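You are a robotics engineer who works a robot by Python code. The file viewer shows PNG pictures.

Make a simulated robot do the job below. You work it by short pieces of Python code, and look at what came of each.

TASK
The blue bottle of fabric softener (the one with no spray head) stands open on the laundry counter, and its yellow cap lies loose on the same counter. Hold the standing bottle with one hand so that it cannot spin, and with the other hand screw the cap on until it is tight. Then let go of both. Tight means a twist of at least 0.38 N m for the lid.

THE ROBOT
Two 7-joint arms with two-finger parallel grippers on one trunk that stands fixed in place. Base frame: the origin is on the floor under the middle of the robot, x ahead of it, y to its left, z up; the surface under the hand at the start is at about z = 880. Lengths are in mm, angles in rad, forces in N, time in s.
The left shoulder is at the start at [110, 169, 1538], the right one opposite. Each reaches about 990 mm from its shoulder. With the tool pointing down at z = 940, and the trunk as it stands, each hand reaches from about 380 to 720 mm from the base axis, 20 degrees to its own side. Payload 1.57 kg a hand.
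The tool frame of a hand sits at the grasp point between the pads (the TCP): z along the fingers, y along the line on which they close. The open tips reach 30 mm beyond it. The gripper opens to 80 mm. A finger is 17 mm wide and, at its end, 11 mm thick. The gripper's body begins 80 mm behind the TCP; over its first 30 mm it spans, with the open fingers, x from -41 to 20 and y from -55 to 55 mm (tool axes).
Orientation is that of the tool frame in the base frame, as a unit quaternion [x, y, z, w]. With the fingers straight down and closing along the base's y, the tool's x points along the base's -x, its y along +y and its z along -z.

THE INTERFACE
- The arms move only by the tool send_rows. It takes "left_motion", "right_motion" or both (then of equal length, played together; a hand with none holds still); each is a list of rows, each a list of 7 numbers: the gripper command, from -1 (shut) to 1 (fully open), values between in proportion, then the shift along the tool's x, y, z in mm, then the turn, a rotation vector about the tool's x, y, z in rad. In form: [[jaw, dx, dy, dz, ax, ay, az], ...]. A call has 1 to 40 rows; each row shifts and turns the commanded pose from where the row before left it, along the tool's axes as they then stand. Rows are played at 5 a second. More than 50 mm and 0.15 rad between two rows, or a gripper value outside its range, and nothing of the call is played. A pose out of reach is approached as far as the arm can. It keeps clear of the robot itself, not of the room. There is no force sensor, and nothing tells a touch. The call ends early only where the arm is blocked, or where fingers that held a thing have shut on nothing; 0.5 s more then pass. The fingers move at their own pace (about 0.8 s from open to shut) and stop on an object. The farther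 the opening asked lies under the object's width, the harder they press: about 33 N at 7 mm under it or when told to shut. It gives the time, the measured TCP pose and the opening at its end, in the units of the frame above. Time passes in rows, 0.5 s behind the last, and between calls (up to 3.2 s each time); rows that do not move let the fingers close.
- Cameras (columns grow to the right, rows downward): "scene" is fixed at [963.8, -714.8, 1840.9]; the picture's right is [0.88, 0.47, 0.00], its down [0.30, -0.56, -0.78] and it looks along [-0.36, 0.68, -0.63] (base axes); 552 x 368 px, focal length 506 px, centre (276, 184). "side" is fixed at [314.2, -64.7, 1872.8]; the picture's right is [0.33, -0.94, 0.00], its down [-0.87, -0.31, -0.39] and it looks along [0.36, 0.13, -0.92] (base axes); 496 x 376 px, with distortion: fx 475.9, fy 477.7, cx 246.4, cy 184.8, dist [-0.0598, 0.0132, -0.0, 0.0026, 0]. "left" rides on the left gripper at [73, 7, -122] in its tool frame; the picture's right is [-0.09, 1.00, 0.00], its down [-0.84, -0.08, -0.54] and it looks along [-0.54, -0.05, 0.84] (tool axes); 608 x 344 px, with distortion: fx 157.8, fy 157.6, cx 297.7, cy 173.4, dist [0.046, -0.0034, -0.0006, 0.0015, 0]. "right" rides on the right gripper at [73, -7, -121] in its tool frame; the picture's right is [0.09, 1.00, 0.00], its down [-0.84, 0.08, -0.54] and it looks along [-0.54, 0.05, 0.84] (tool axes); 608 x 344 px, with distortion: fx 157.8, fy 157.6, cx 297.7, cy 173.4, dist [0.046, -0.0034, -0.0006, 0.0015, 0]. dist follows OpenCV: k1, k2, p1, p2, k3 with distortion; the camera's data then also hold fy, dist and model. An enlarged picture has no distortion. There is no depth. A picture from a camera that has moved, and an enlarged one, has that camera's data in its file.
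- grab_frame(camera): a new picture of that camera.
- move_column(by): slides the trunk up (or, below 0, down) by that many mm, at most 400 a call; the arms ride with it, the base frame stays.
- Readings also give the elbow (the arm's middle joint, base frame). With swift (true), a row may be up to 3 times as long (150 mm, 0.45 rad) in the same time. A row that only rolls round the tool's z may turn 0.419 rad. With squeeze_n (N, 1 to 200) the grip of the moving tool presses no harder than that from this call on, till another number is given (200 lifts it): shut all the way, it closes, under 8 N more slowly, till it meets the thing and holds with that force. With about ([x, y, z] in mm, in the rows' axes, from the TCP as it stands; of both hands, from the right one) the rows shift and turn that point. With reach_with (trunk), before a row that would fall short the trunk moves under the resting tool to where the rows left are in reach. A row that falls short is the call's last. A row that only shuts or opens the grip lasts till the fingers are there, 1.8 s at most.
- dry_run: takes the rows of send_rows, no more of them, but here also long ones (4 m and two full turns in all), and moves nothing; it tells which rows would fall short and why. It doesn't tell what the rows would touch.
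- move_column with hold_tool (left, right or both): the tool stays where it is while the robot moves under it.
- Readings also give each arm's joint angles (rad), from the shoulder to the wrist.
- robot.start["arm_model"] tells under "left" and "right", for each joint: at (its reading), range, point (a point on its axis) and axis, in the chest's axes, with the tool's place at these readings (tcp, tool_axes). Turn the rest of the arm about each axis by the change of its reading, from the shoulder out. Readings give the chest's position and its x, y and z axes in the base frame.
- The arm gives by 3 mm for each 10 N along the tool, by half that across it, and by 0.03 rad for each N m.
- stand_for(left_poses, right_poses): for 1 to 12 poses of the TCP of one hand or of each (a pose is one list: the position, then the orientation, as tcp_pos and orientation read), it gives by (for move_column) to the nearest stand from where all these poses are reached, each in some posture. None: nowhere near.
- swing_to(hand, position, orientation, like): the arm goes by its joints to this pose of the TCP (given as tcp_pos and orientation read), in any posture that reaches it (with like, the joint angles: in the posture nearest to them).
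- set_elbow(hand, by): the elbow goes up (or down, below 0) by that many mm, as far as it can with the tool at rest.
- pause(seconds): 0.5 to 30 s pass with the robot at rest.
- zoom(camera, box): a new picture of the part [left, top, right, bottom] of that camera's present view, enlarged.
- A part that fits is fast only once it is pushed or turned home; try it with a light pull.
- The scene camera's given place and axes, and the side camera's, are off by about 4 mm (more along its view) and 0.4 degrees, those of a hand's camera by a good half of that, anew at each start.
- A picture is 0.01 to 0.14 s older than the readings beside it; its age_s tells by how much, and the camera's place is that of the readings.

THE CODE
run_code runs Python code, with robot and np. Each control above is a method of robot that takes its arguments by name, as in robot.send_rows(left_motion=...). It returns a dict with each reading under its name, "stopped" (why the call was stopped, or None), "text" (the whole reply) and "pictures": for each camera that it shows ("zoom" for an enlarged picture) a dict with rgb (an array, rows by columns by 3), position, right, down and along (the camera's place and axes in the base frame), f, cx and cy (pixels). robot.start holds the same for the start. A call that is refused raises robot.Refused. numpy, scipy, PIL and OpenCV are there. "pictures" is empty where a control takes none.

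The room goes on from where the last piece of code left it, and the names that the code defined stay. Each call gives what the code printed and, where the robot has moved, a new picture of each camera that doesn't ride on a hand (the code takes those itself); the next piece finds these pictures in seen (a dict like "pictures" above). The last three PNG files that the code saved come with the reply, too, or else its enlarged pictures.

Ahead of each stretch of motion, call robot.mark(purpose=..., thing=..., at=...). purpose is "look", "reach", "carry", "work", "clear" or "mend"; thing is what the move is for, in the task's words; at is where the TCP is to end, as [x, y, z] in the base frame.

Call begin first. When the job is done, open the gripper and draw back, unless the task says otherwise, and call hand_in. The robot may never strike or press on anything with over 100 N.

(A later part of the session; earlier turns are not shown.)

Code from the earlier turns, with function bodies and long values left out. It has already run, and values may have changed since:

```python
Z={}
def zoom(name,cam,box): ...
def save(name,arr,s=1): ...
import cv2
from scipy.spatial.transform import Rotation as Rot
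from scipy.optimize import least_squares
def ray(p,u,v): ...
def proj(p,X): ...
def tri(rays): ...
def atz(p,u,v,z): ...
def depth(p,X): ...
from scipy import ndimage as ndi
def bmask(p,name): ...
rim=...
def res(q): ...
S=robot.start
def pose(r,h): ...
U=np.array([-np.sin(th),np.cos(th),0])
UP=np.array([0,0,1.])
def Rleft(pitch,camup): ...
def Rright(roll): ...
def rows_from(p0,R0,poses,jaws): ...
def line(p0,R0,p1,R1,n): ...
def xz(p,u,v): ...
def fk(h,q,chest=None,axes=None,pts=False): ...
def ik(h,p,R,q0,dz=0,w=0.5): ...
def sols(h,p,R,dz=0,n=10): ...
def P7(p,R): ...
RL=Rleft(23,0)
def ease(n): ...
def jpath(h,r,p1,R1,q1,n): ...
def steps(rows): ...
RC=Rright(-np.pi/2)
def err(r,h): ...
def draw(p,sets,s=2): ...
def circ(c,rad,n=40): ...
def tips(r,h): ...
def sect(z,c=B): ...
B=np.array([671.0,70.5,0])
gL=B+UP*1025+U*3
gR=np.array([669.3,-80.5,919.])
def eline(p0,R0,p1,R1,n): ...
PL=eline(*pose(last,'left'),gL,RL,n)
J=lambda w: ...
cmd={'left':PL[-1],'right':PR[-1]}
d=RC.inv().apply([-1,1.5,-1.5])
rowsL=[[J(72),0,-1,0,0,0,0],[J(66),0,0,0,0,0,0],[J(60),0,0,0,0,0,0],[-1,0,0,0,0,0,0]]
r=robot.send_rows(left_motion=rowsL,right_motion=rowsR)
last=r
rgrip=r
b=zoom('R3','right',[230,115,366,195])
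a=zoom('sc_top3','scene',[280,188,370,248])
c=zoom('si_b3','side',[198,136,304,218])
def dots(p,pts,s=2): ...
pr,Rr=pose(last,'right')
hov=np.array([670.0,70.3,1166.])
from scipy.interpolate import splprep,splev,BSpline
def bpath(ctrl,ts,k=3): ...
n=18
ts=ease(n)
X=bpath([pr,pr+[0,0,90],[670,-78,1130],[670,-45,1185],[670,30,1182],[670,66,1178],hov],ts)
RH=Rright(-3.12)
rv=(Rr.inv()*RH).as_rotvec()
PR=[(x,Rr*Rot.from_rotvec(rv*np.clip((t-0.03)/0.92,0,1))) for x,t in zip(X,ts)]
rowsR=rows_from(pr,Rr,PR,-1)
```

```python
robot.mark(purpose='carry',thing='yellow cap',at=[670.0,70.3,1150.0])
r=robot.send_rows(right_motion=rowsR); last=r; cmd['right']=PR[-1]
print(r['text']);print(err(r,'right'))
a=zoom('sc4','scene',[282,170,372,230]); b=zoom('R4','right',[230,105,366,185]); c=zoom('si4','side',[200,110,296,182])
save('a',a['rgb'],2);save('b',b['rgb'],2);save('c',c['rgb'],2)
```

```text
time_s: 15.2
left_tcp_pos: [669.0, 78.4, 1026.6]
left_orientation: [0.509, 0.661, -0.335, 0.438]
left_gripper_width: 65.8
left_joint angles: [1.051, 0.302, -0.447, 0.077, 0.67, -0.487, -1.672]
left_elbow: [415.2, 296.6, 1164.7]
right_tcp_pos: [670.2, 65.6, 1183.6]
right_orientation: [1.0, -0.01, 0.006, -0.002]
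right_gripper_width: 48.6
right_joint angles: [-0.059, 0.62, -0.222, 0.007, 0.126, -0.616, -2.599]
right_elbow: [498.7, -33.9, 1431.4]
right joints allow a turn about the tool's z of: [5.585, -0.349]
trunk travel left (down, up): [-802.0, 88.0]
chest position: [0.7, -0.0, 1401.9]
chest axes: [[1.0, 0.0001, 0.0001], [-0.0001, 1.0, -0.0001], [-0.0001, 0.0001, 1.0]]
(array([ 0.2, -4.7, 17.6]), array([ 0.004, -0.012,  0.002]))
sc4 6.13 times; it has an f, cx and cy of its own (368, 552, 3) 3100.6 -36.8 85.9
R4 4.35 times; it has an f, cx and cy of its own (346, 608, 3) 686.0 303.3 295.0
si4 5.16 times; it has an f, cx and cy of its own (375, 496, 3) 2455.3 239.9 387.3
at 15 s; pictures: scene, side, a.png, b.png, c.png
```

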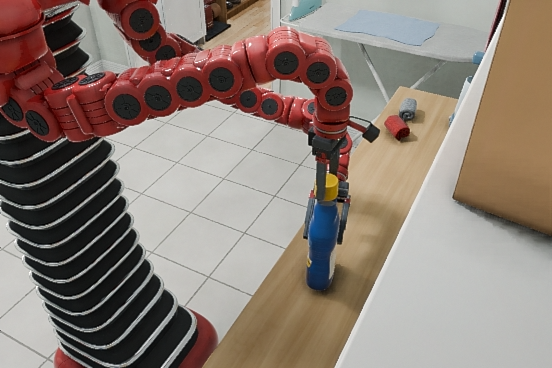

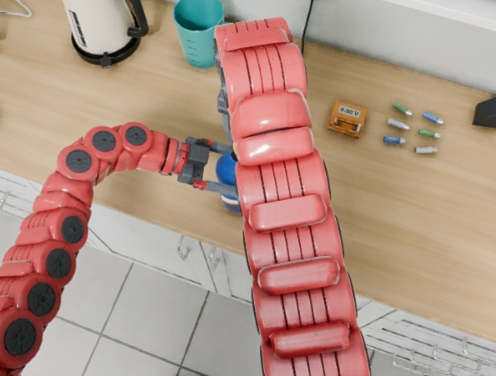

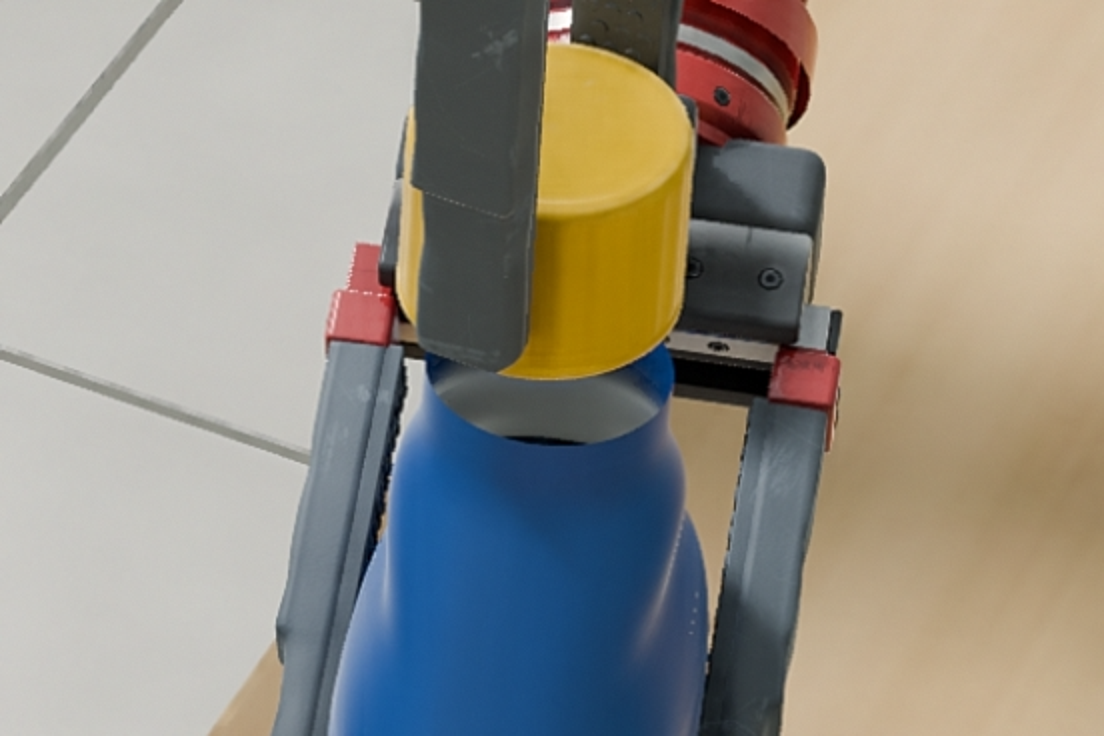

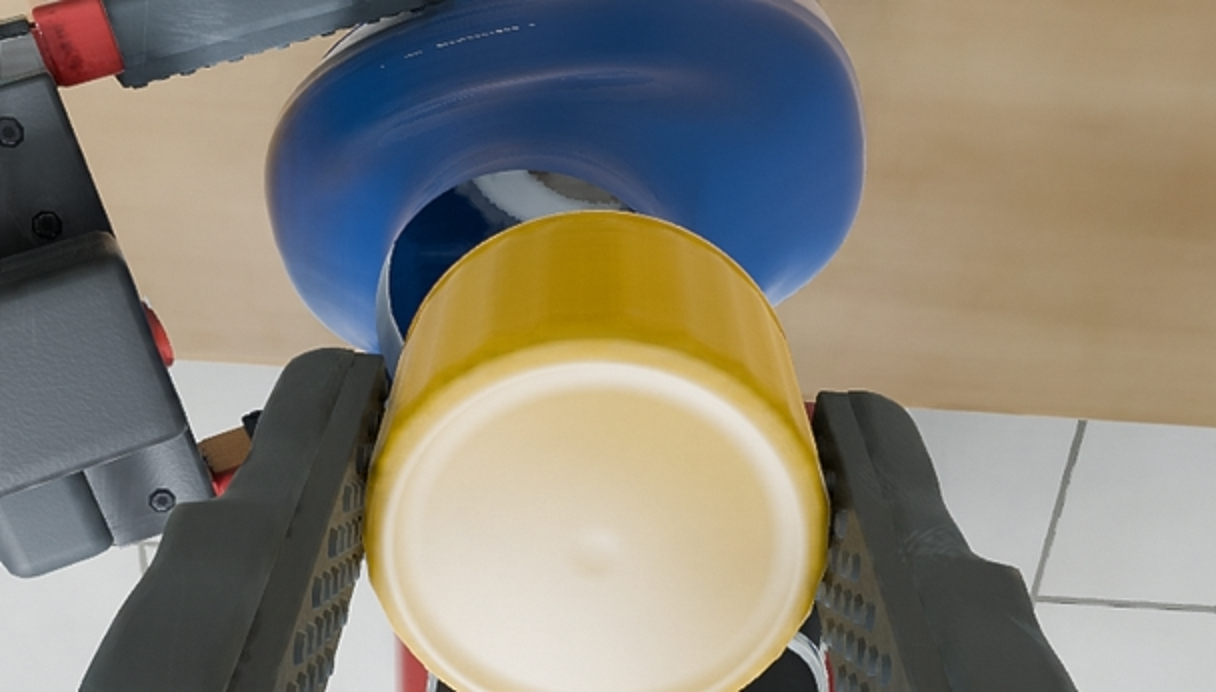

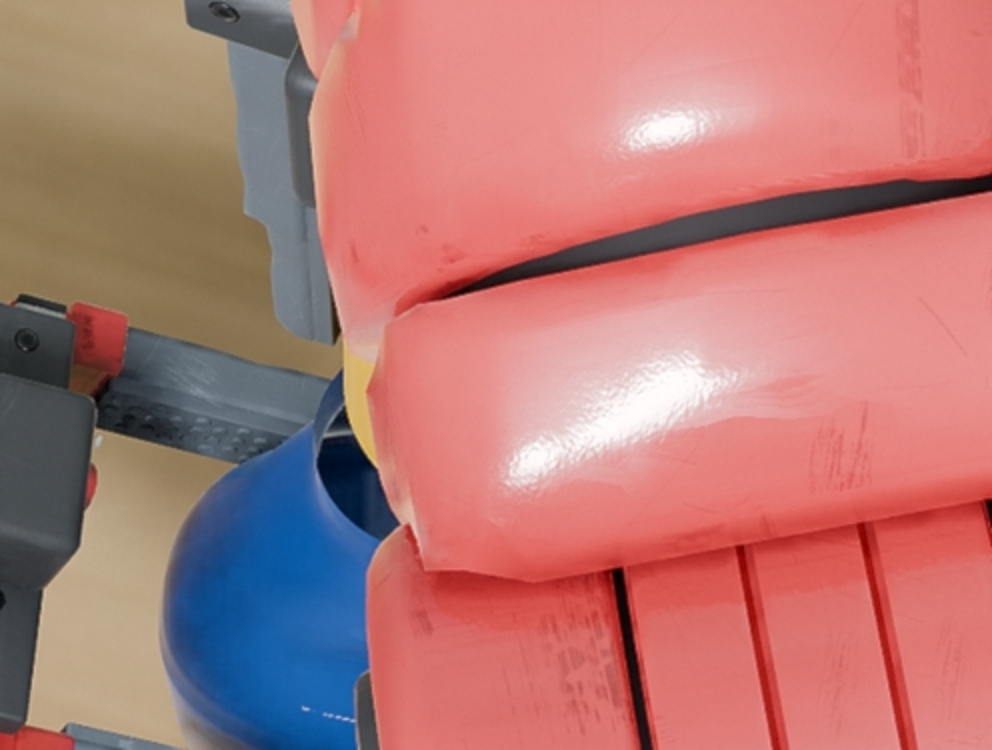

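```python
r=robot.pause(seconds=0.5); last=r
print(r['text']);print(err(r,'right'))
a=zoom('sc5','scene',[280,188,370,248]); b=zoom('R5','right',[230,105,366,185]); c=zoom('sc_all5','scene',[270,190,370,300])
save('a',dots(a,rim['sc_top']));save('b',b['rgb'],2);save('c',np.hstack([Z['sc_all']['rgb'][:,180:400],c['rgb'][:,180:400]]),3)
print(Z['R4']['position'],Z['R5']['position'])
```

```text
time_s: 15.7
left_tcp_pos: [668.9, 78.4, 1026.6]
left_orientation: [0.509, 0.661, -0.335, 0.438]
left_gripper_width: 65.8
left_joint angles: [1.051, 0.302, -0.447, 0.077, 0.67, -0.487, -1.672]
left_elbow: [415.2, 296.6, 1164.7]
right_tcp_pos: [670.1, 66.1, 1183.6]
right_orientation: [1.0, -0.01, 0.006, -0.002]
right_gripper_width: 48.6
right_joint angles: [-0.061, 0.62, -0.22, 0.007, 0.124, -0.616, -2.599]
right_elbow: [498.1, -32.9, 1429.7]
trunk travel left (down, up): [-802.0, 88.0]
chest position: [0.7, 0.1, 1401.8]
chest axes: [[1.0, 0.0, 0.0001], [0.0, 1.0, -0.0001], [-0.0001, 0.0001, 1.0]]
(array([ 0.1, -4.2, 17.6]), array([ 0.004, -0.012,  0.002]))
sc5 6.13 times; it has an f, cx and cy of its own (368, 552, 3) 3100.6 -24.5 -24.5
R5 4.35 times; it has an f, cx and cy of its own (346, 608, 3) 686.0 303.3 295.0
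sc_all5 3.35 times; it has an f, cx and cy of its own (368, 552, 3) 1691.2 128.8 -20.1
[ 740.3   69.4 1305.6] [ 740.2   69.9 1305.6]
at 16 s; pictures: scene, side, a.png, b.png, c.png
```

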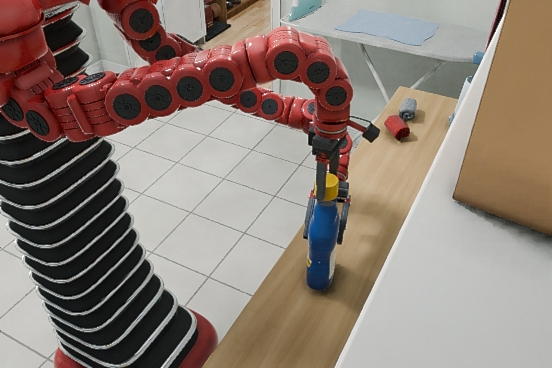

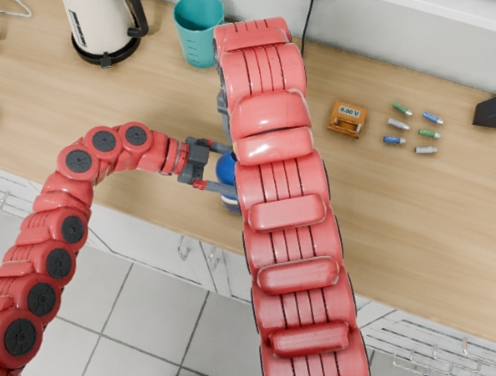

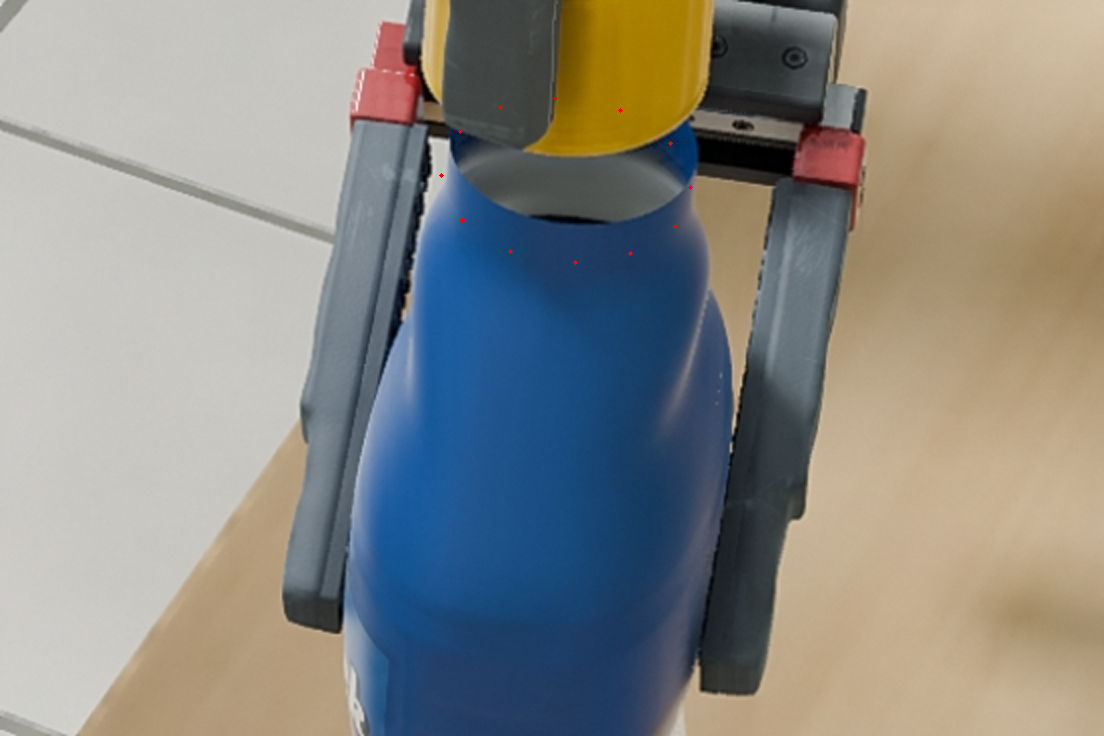

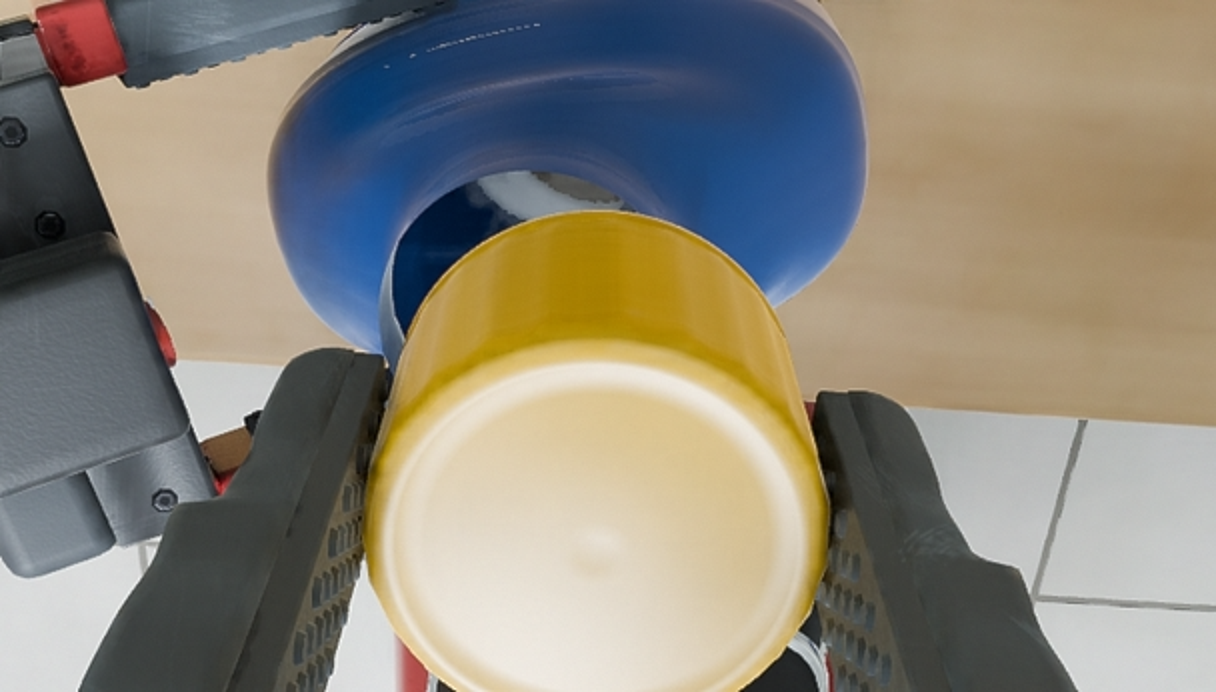

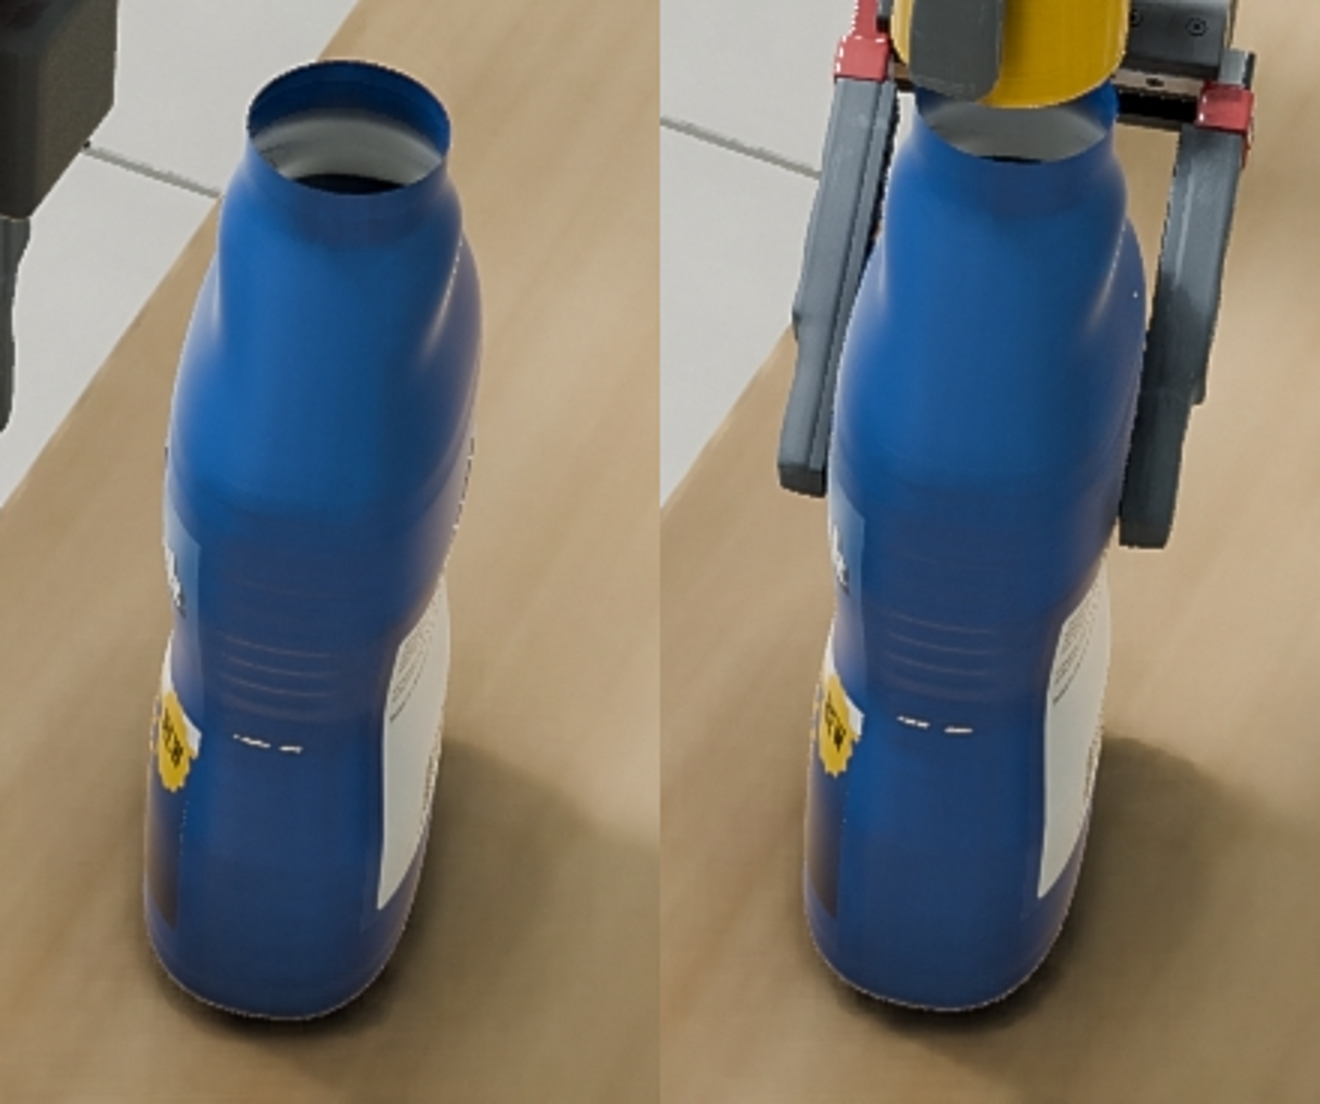

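```python
def defl(r,h):
    p,R=fk(h,r[h+'_joint angles'],r['chest position'],r['chest axes']); a,A=pose(r,h)
    return (a-p).round(1),(A*R.inv()).as_rotvec().round(4)
for name,x in (('start',S),('grip',rgrip),('now',last)):
    for h in ('left','right'): print(name,h,defl(x,h), fk(h,x[h+'_joint angles'],[0,0,1402],np.eye(3))[0].round(1))
print(last.keys(),last['stopped'])
a=zoom('sc6','scene',[230,60,410,300]); g=robot.grab_frame(camera='right'); g2=robot.grab_frame(camera='left')
print(g['text'])
save('a',a['rgb'],3);save('b',g['pictures']['right']['rgb'],2);save('c',g2['pictures']['left']['rgb'],2)
```

```text
start left (array([ 3.7,  0.7, -2.5]), array([-0.003,  0.003, -0.   ])) [ 631.6  334.9 1243.3]
start right (array([ 4.7,  0.4, -0.5]), array([-0.002,  0.001,  0.001])) [ 676.  -197.  1206.5]
grip left (array([  8.8, -14.1, -41. ]), array([0.001, 0.004, 0.002])) [ 656.9   85.5 1067.9]
grip right (array([ 15.5,  14.5, -40.5]), array([ 0.001,  0.001, -0.001])) [651.4 -95.7 961.5]
now left (array([  6.8, -11.5, -39.7]), array([-0.002,  0.006, -0.006])) [ 661.4   89.8 1066.4]
now right (array([11.9, -5.2, -9.6]), array([0.   , 0.003, 0.002])) [ 657.5   71.2 1193.4]
dict_keys(['stopped', 'text', 'time_s', 'left_tcp_pos', 'left_orientation', 'left_gripper_width', 'left_joint angles', 'left_elbow', 'right_tcp_pos', 'right_orientation', 'right_gripper_width', 'right_joint angles', 'right_elbow', 'trunk travel left (down, up)', 'chest position', 'chest axes', 'pictures']) None
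sc6 1.53 times; it has an f, cx and cy of its own (368, 552, 3) 775.2 208.5 190.1
taken
at 16 s; pictures: a.png, b.png, c.png
```

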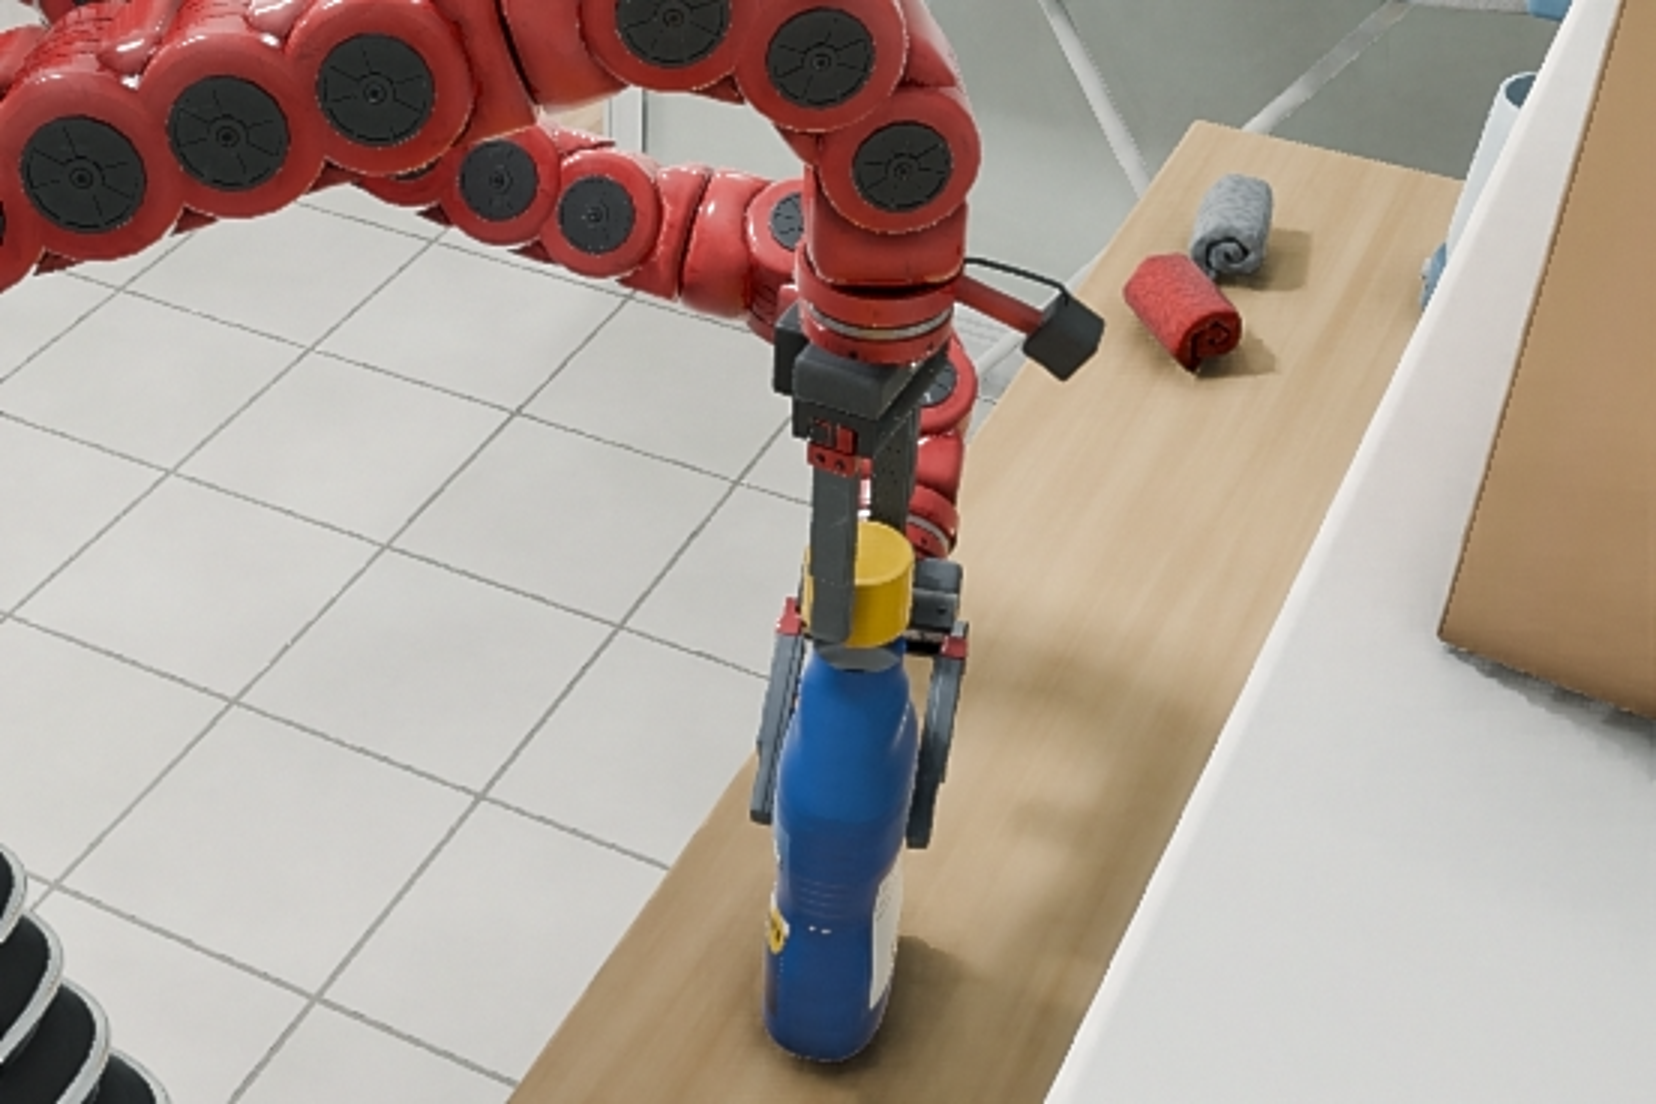

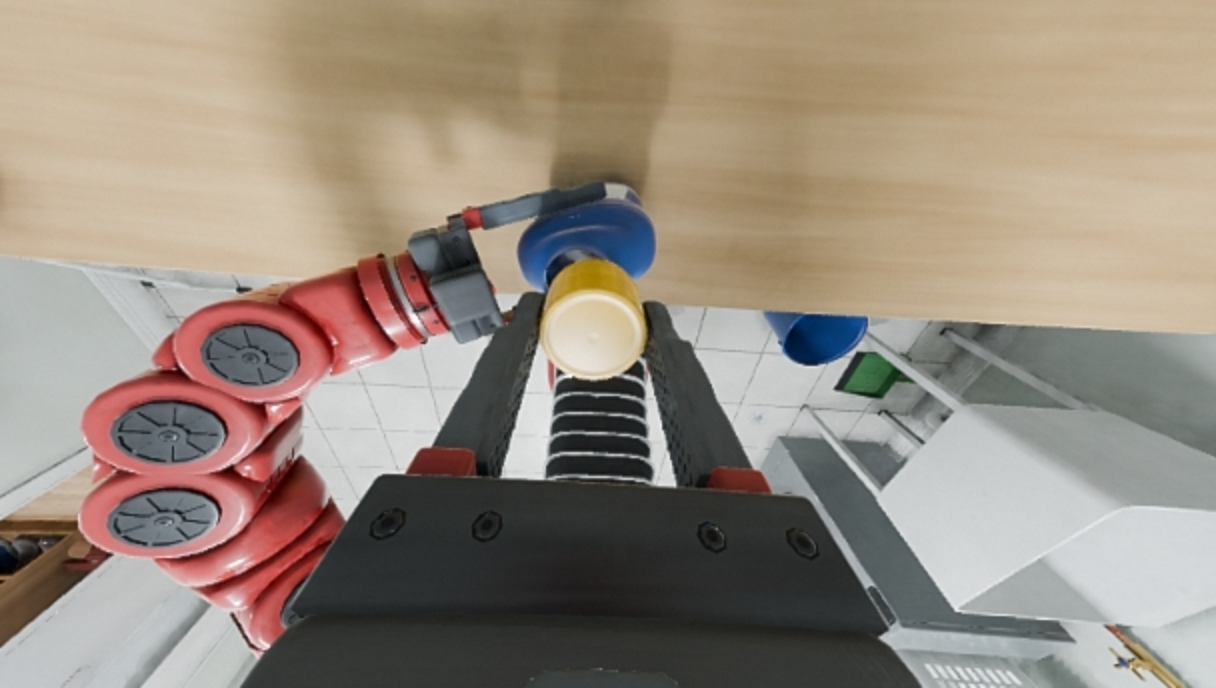

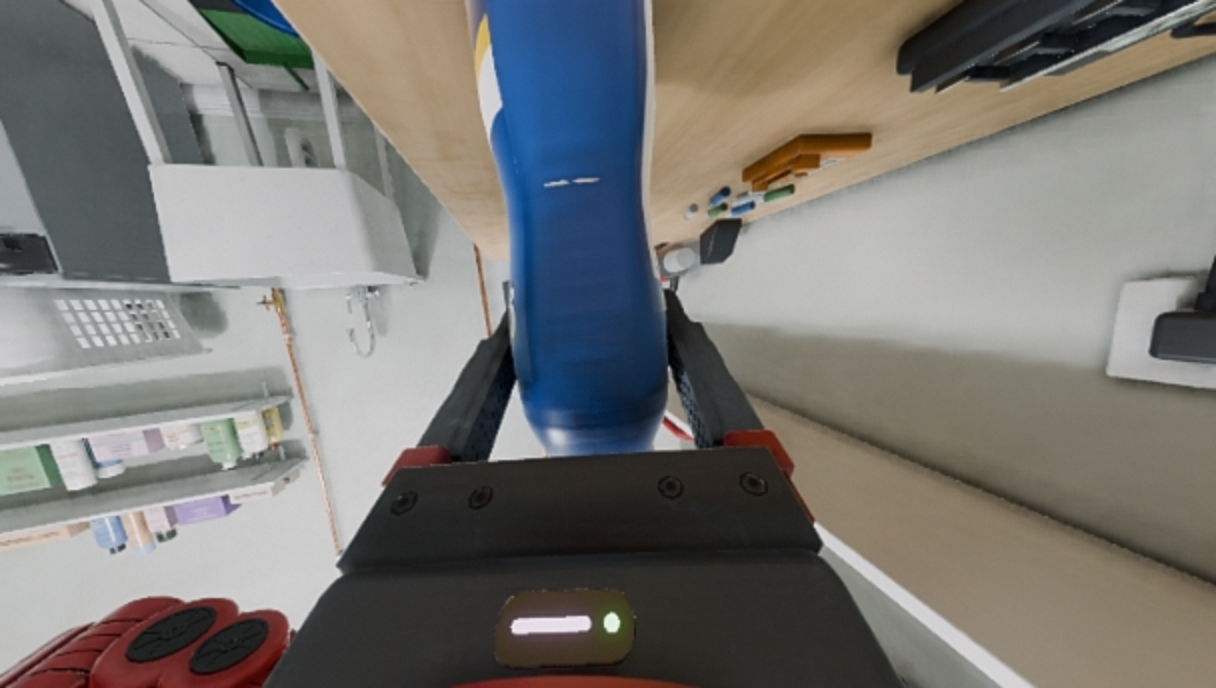

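```python
rload=last
robot.mark(purpose='mend',thing='yellow cap',at=[670.0,70.3,1189.0])
rows=[[-1,0,0,-d,0,0,0] for d in (4,5,4,4,3,3)]
r=robot.send_rows(right_motion=rows); last=r
cmd['right']=(cmd['right'][0]+[0,0,23],cmd['right'][1])
print(r['stopped']);print(r['text']);print(err(r,'right'))
a=zoom('sc7','scene',[280,188,370,248]); b=zoom('R7','right',[230,105,366,185]); c=zoom('sc7b','scene',[282,165,372,225])
save('a',dots(a,rim['sc_top']));save('b',b['rgb'],2);save('c',c['rgb'],2)
```

```text
None
time_s: 18.5
left_tcp_pos: [669.8, 72.2, 1024.9]
left_orientation: [0.51, 0.659, -0.337, 0.437]
left_gripper_width: 65.8
left_joint angles: [1.065, 0.298, -0.461, 0.077, 0.653, -0.487, -1.672]
left_elbow: [417.4, 293.7, 1166.3]
right_tcp_pos: [669.9, 67.9, 1189.3]
right_orientation: [1.0, -0.009, -0.001, -0.001]
right_gripper_width: 48.5
right_joint angles: [-0.059, 0.623, -0.225, 0.014, 0.136, -0.63, -2.588]
right_elbow: [495.0, -32.9, 1434.8]
right joints allow a turn about the tool's z of: [5.585, -0.349]
trunk travel left (down, up): [-802.0, 88.0]
chest position: [5.0, 0.9, 1402.1]
chest axes: [[1.0, 0.0, -0.0035], [0.0, 1.0, -0.0009], [0.0035, 0.0009, 1.0]]
(array([-0.1, -2.4,  0.3]), array([0.002, 0.002, 0.004]))
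sc7 6.13 times; it has an f, cx and cy of its own (368, 552, 3) 3100.6 -24.5 -24.5
R7 4.35 times; it has an f, cx and cy of its own (346, 608, 3) 686.0 303.3 295.0
sc7b 6.13 times; it has an f, cx and cy of its own (368, 552, 3) 3100.6 -36.8 116.5
at 19 s; pictures: scene, side, a.png, b.png, c.png
```

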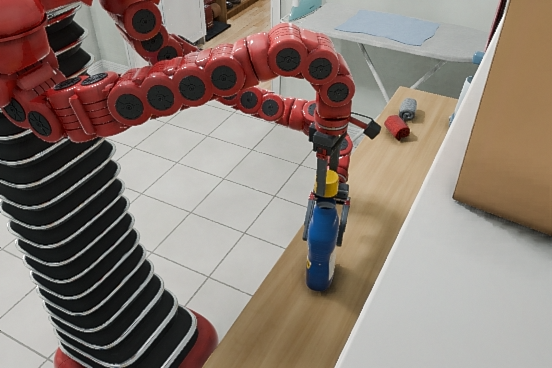

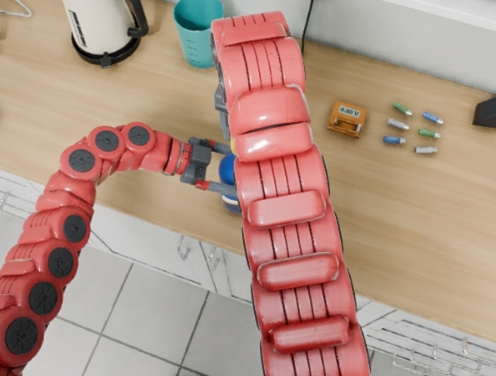

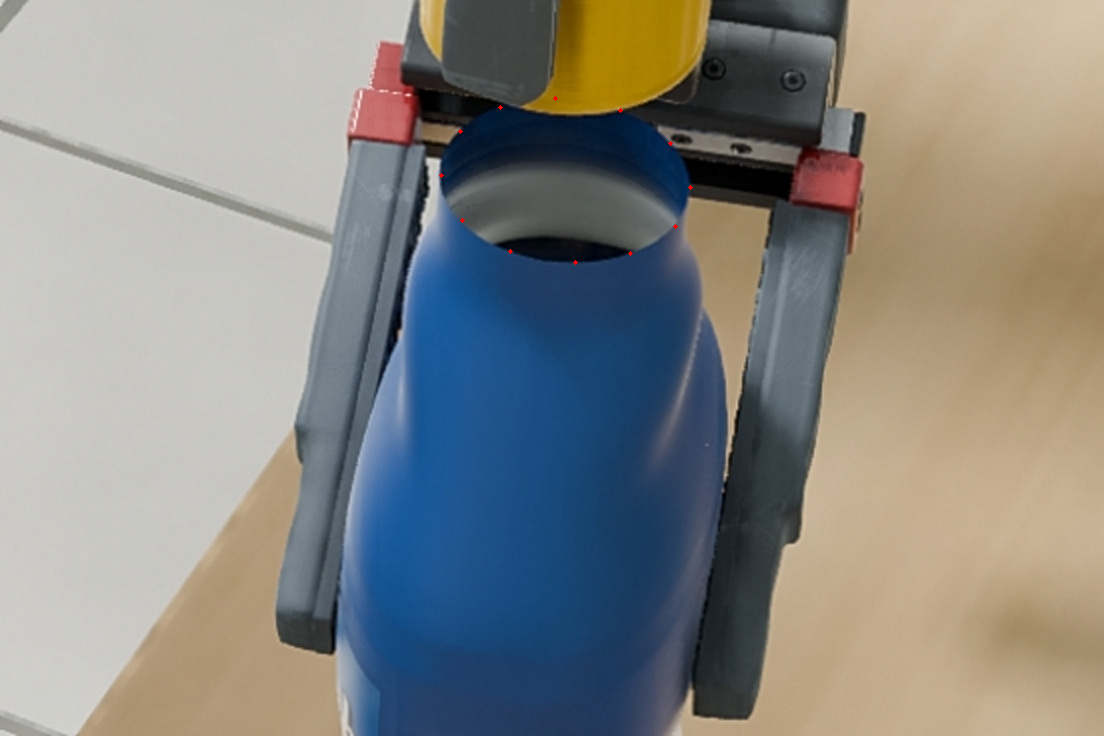

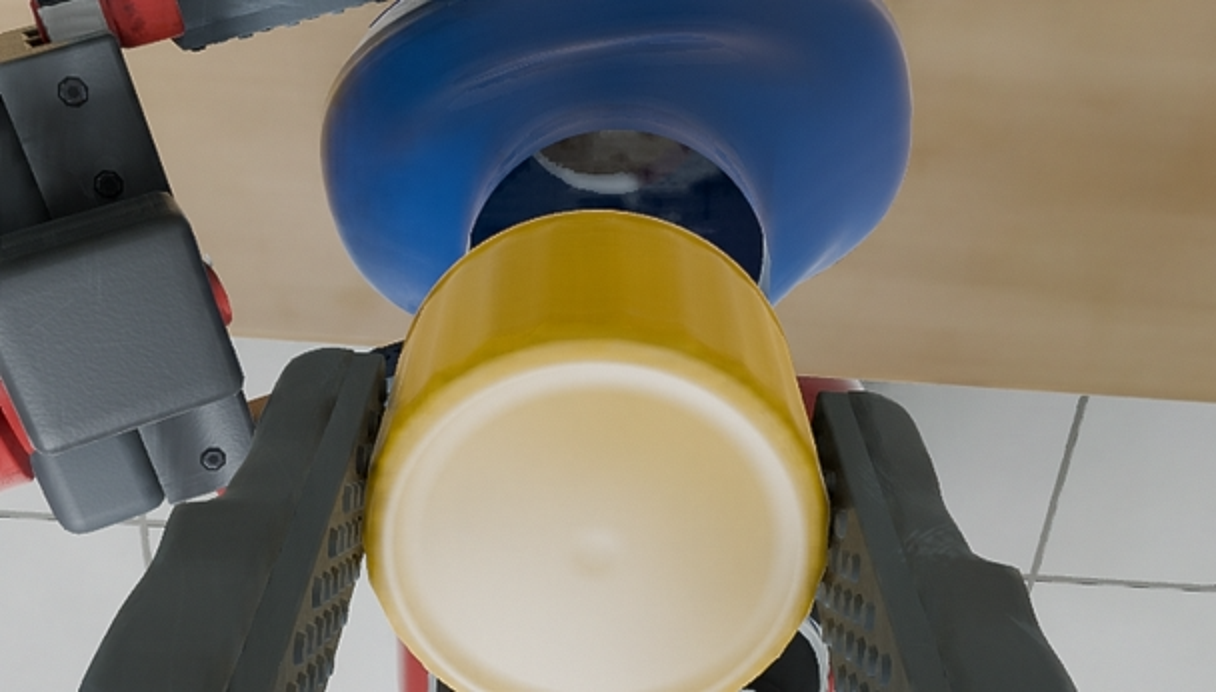

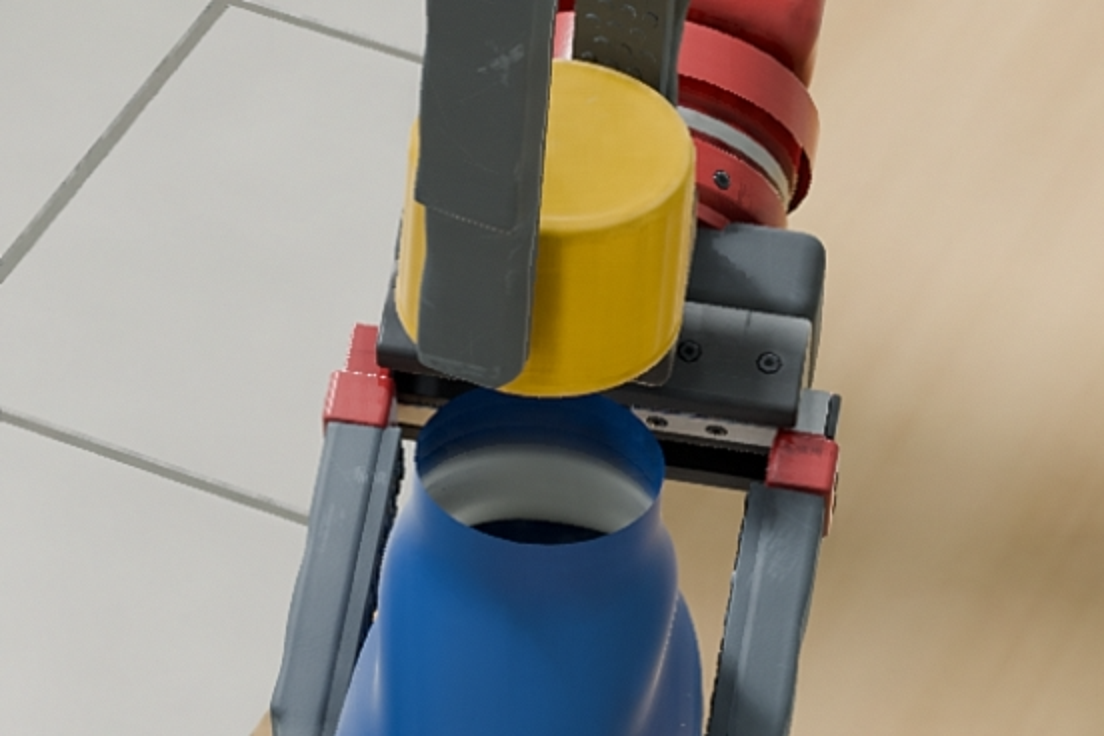

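```python
def edgefit(p,c,rad,angs,chan='y',span=6,fixr=True):
    # refine a level circle on colour edges; returns centre at the given z
    im=cv2.GaussianBlur(p['rgb'].astype(np.float32),(0,0),0.7)
    pts=[]
    for t in angs:
        d=np.array([np.cos(t),np.sin(t),0]); q=proj(p,c+rad*d)[0]
        tg=proj(p,c+rad*np.array([np.cos(t+.01),np.sin(t+.01),0]))[0]-q; nrm=np.array([tg[1],-tg[0]]);nrm/=np.linalg.norm(nrm)
        s=np.arange(-span,span+.01,0.25); L=q+np.outer(s,nrm)
        v=np.stack([ndi.map_coordinates(im[...,k],[L[:,1]-.5,L[:,0]-.5],order=1) for k in range(3)],1)
        g=np.linalg.norm(np.gradient(ndi.gaussian_filter1d(v,2,axis=0),axis=0),axis=1); pts.append(L[np.argmax(g)])
    pts=np.array(pts)
    return fitc(p,pts,c[2],rad if fixr else None),pts
def fitc(p,pts,z,rad=None):
    P=np.array([atz(p,u,w,z) for u,w in pts])[:,:2]
    r=least_squares(lambda q:np.linalg.norm(P-q[:2],axis=1)-(rad or q[2]),[670,68,rad or 23],loss='soft_l1',f_scale=0.2)
    return r.x.round(2)
p=Z['R7']
rimp=np.array([(470,238),(485,200),(510,171),(545,146),(580,134),(620,130),(665,137),(705,156),(738,188),(758,225),(764,265)])/2
capb=np.array([(420,305),(450,266),(490,236),(540,216),(600,209),(660,217),(710,240),(750,274),(778,314)])/2
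print('R rim',fitc(p,rimp,1117.3),fitc(p,rimp,1117.3,22),'cap',fitc(p,capb,1150),fitc(p,capb,1150,24.1))
p=Z['sc7b']
rimp2=np.array([(417,457),(437,501),(486,533),(550,544),(606,534),(651,507),(665,468)])/2
capb2=np.array([(396,298),(401,322),(415,347),(510,391),(550,396),(600,390),(640,372),(670,344),(683,315)])/2
capt2=np.array([(555,60),(600,65),(645,82),(678,108),(412,128)])/2
print('S rim',fitc(p,rimp2,1117.3),'cap',fitc(p,capb2,1150),fitc(p,capt2,1186,24.1))
p=Z['sc_bot'];print(fitc(p,np.array([(247,1350-736),(265,1398-736),(310,1432-736),(380,1445-736),(450,1432-736),(495,1398-736),(514,1350-736)])/2,880))
# cap in the tool frame by the hand camera
pr,Rr=pose(last,'right');print(pr,(Rr*Rright(-3.12).inv()).as_rotvec(),(pose(rgrip,'right')[1].inv()).apply([0,0,-1]))
a=zoom('si7','side',[200,110,296,182]);save('a',a['rgb'],2)
save('b',dots(Z['R7'],np.vstack([rimp,capb])));save('c',dots(Z['sc7b'],np.vstack([rimp2,capb2,capt2])))
```

```text
R rim [670.39  67.98  22.08] [670.49  67.99  22.  ] cap [665.73  70.07  25.73] [667.65  70.13  24.1 ]
S rim [671.64  63.77  21.87] cap [667.59  66.72  24.79] [668.49  65.91  24.1 ]
[669.98 -82.5   25.11]
[ 669.9   67.9 1189.3] [0.002 0.002 0.004] [-0.008  0.003  1.   ]
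si7 5.16 times; it has an f, cx and cy of its own (375, 496, 3) 2455.3 239.9 387.3
at 19 s; pictures: a.png, b.png, c.png
```

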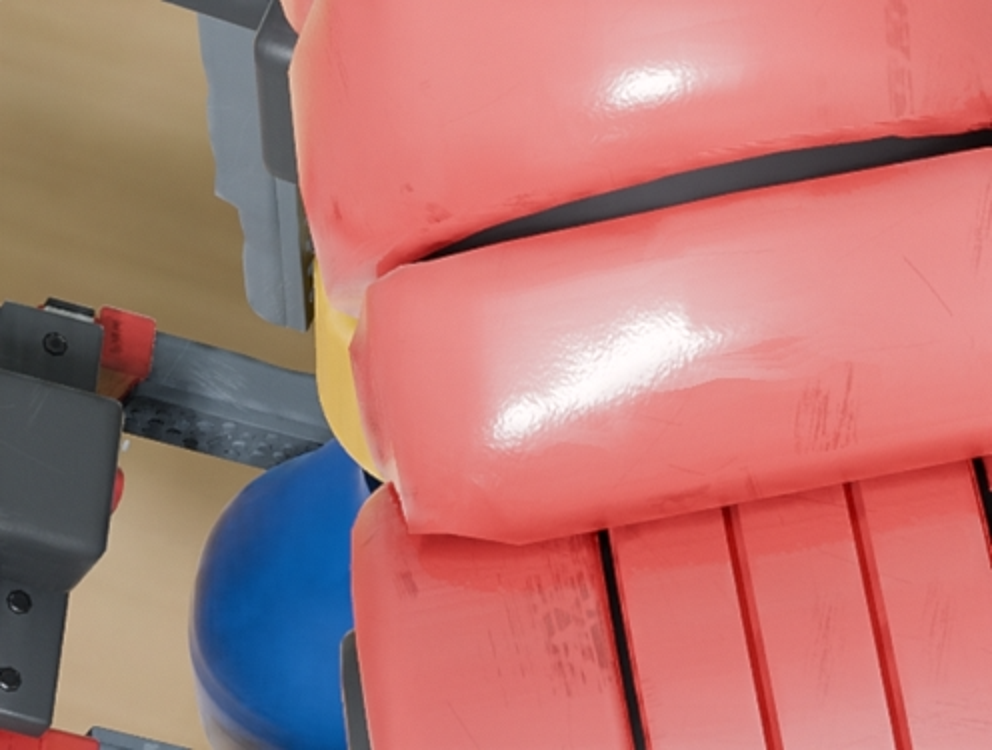

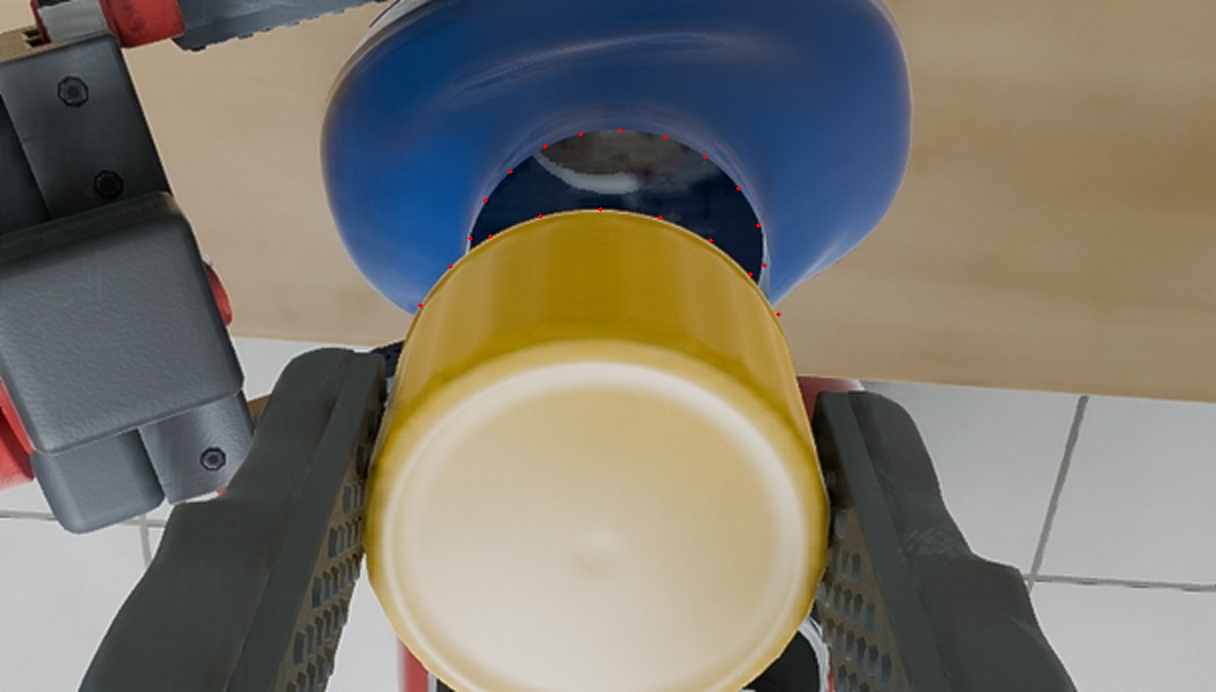

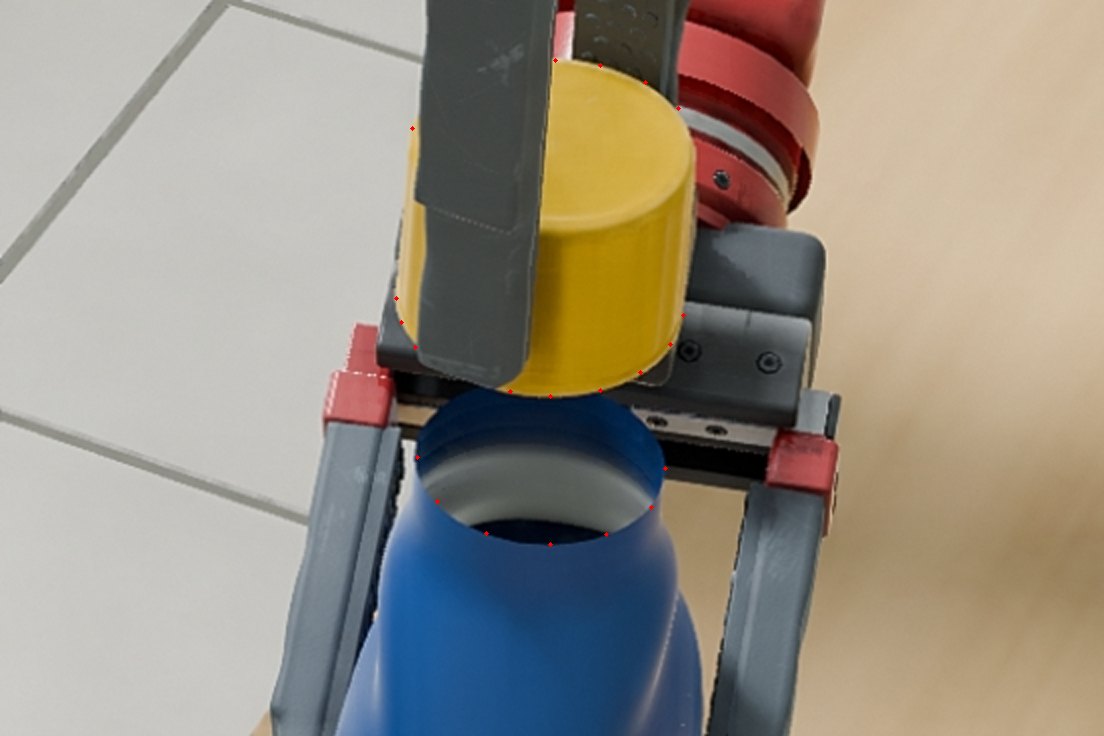

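```python
def wmove(ds,rolls=None,jaw=-1,**kw):
    p,R=cmd['right'];ps=[]
    rolls=rolls if rolls is not None else [0]*len(ds)
    for d,a in zip(ds,rolls):
        p=p+np.array(d,float);R=R*Rot.from_rotvec([0,0,a]);ps.append((p,R))
    rows=rows_from(*cmd['right'],ps,jaw)
    r=robot.send_rows(right_motion=rows,**kw);cmd['right']=ps[-1];show(r);return r
LOG=[]
def show(r):
    LOG.append((r,cmd['right']))
    pl,Rl=pose(r,'left')
    print('t',r['time_s'],'stop',r['stopped'],'cmd',cmd['right'][0].round(1),'R',r['right_tcp_pos'],'err',*err(r,'right'),'w',r['right_gripper_width'],'q7',r['right_joint angles'][6])
    print('   L',pl,(Rl*RL.inv()).as_rotvec().round(4),r['left_gripper_width'],'chest',r['chest position'],r['chest axes'][2])
def look():
    a=zoom('scx','scene',[282,172,372,232]); b=zoom('Rx','right',[230,110,366,190]);save('a',a['rgb'],2);save('b',b['rgb'],2)
robot.mark(purpose='carry',thing='yellow cap',at=[673.7,65.6,1165.0])
last=r=wmove([[2.3,-1.4,-1],[1.5,-0.9,-1.5],[0,0,-2],[0,0,-2],[0,0,-2],[0,0,-2],[0,0,-1.5]])
look()
```

```text
t 20.5 stop None cmd [ 673.8   68.  1177. ] R [674.2, 66.3, 1177.2] err [ 0.4 -1.7  0.2] [0.002 0.002 0.004] w 48.5 q7 -2.609
   L [ 669.9   72.2 1024.9] [-0.    -0.002 -0.   ] 65.8 chest [5.0, 1.0, 1402.1] [0.0035, 0.001, 1.0]
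scx 6.13 times; it has an f, cx and cy of its own (368, 552, 3) 3100.6 -36.8 73.6
Rx 4.34 times; it has an f, cx and cy of its own (346, 608, 3) 685.4 303.3 273.3
at 21 s; pictures: scene, side, a.png, b.png
```

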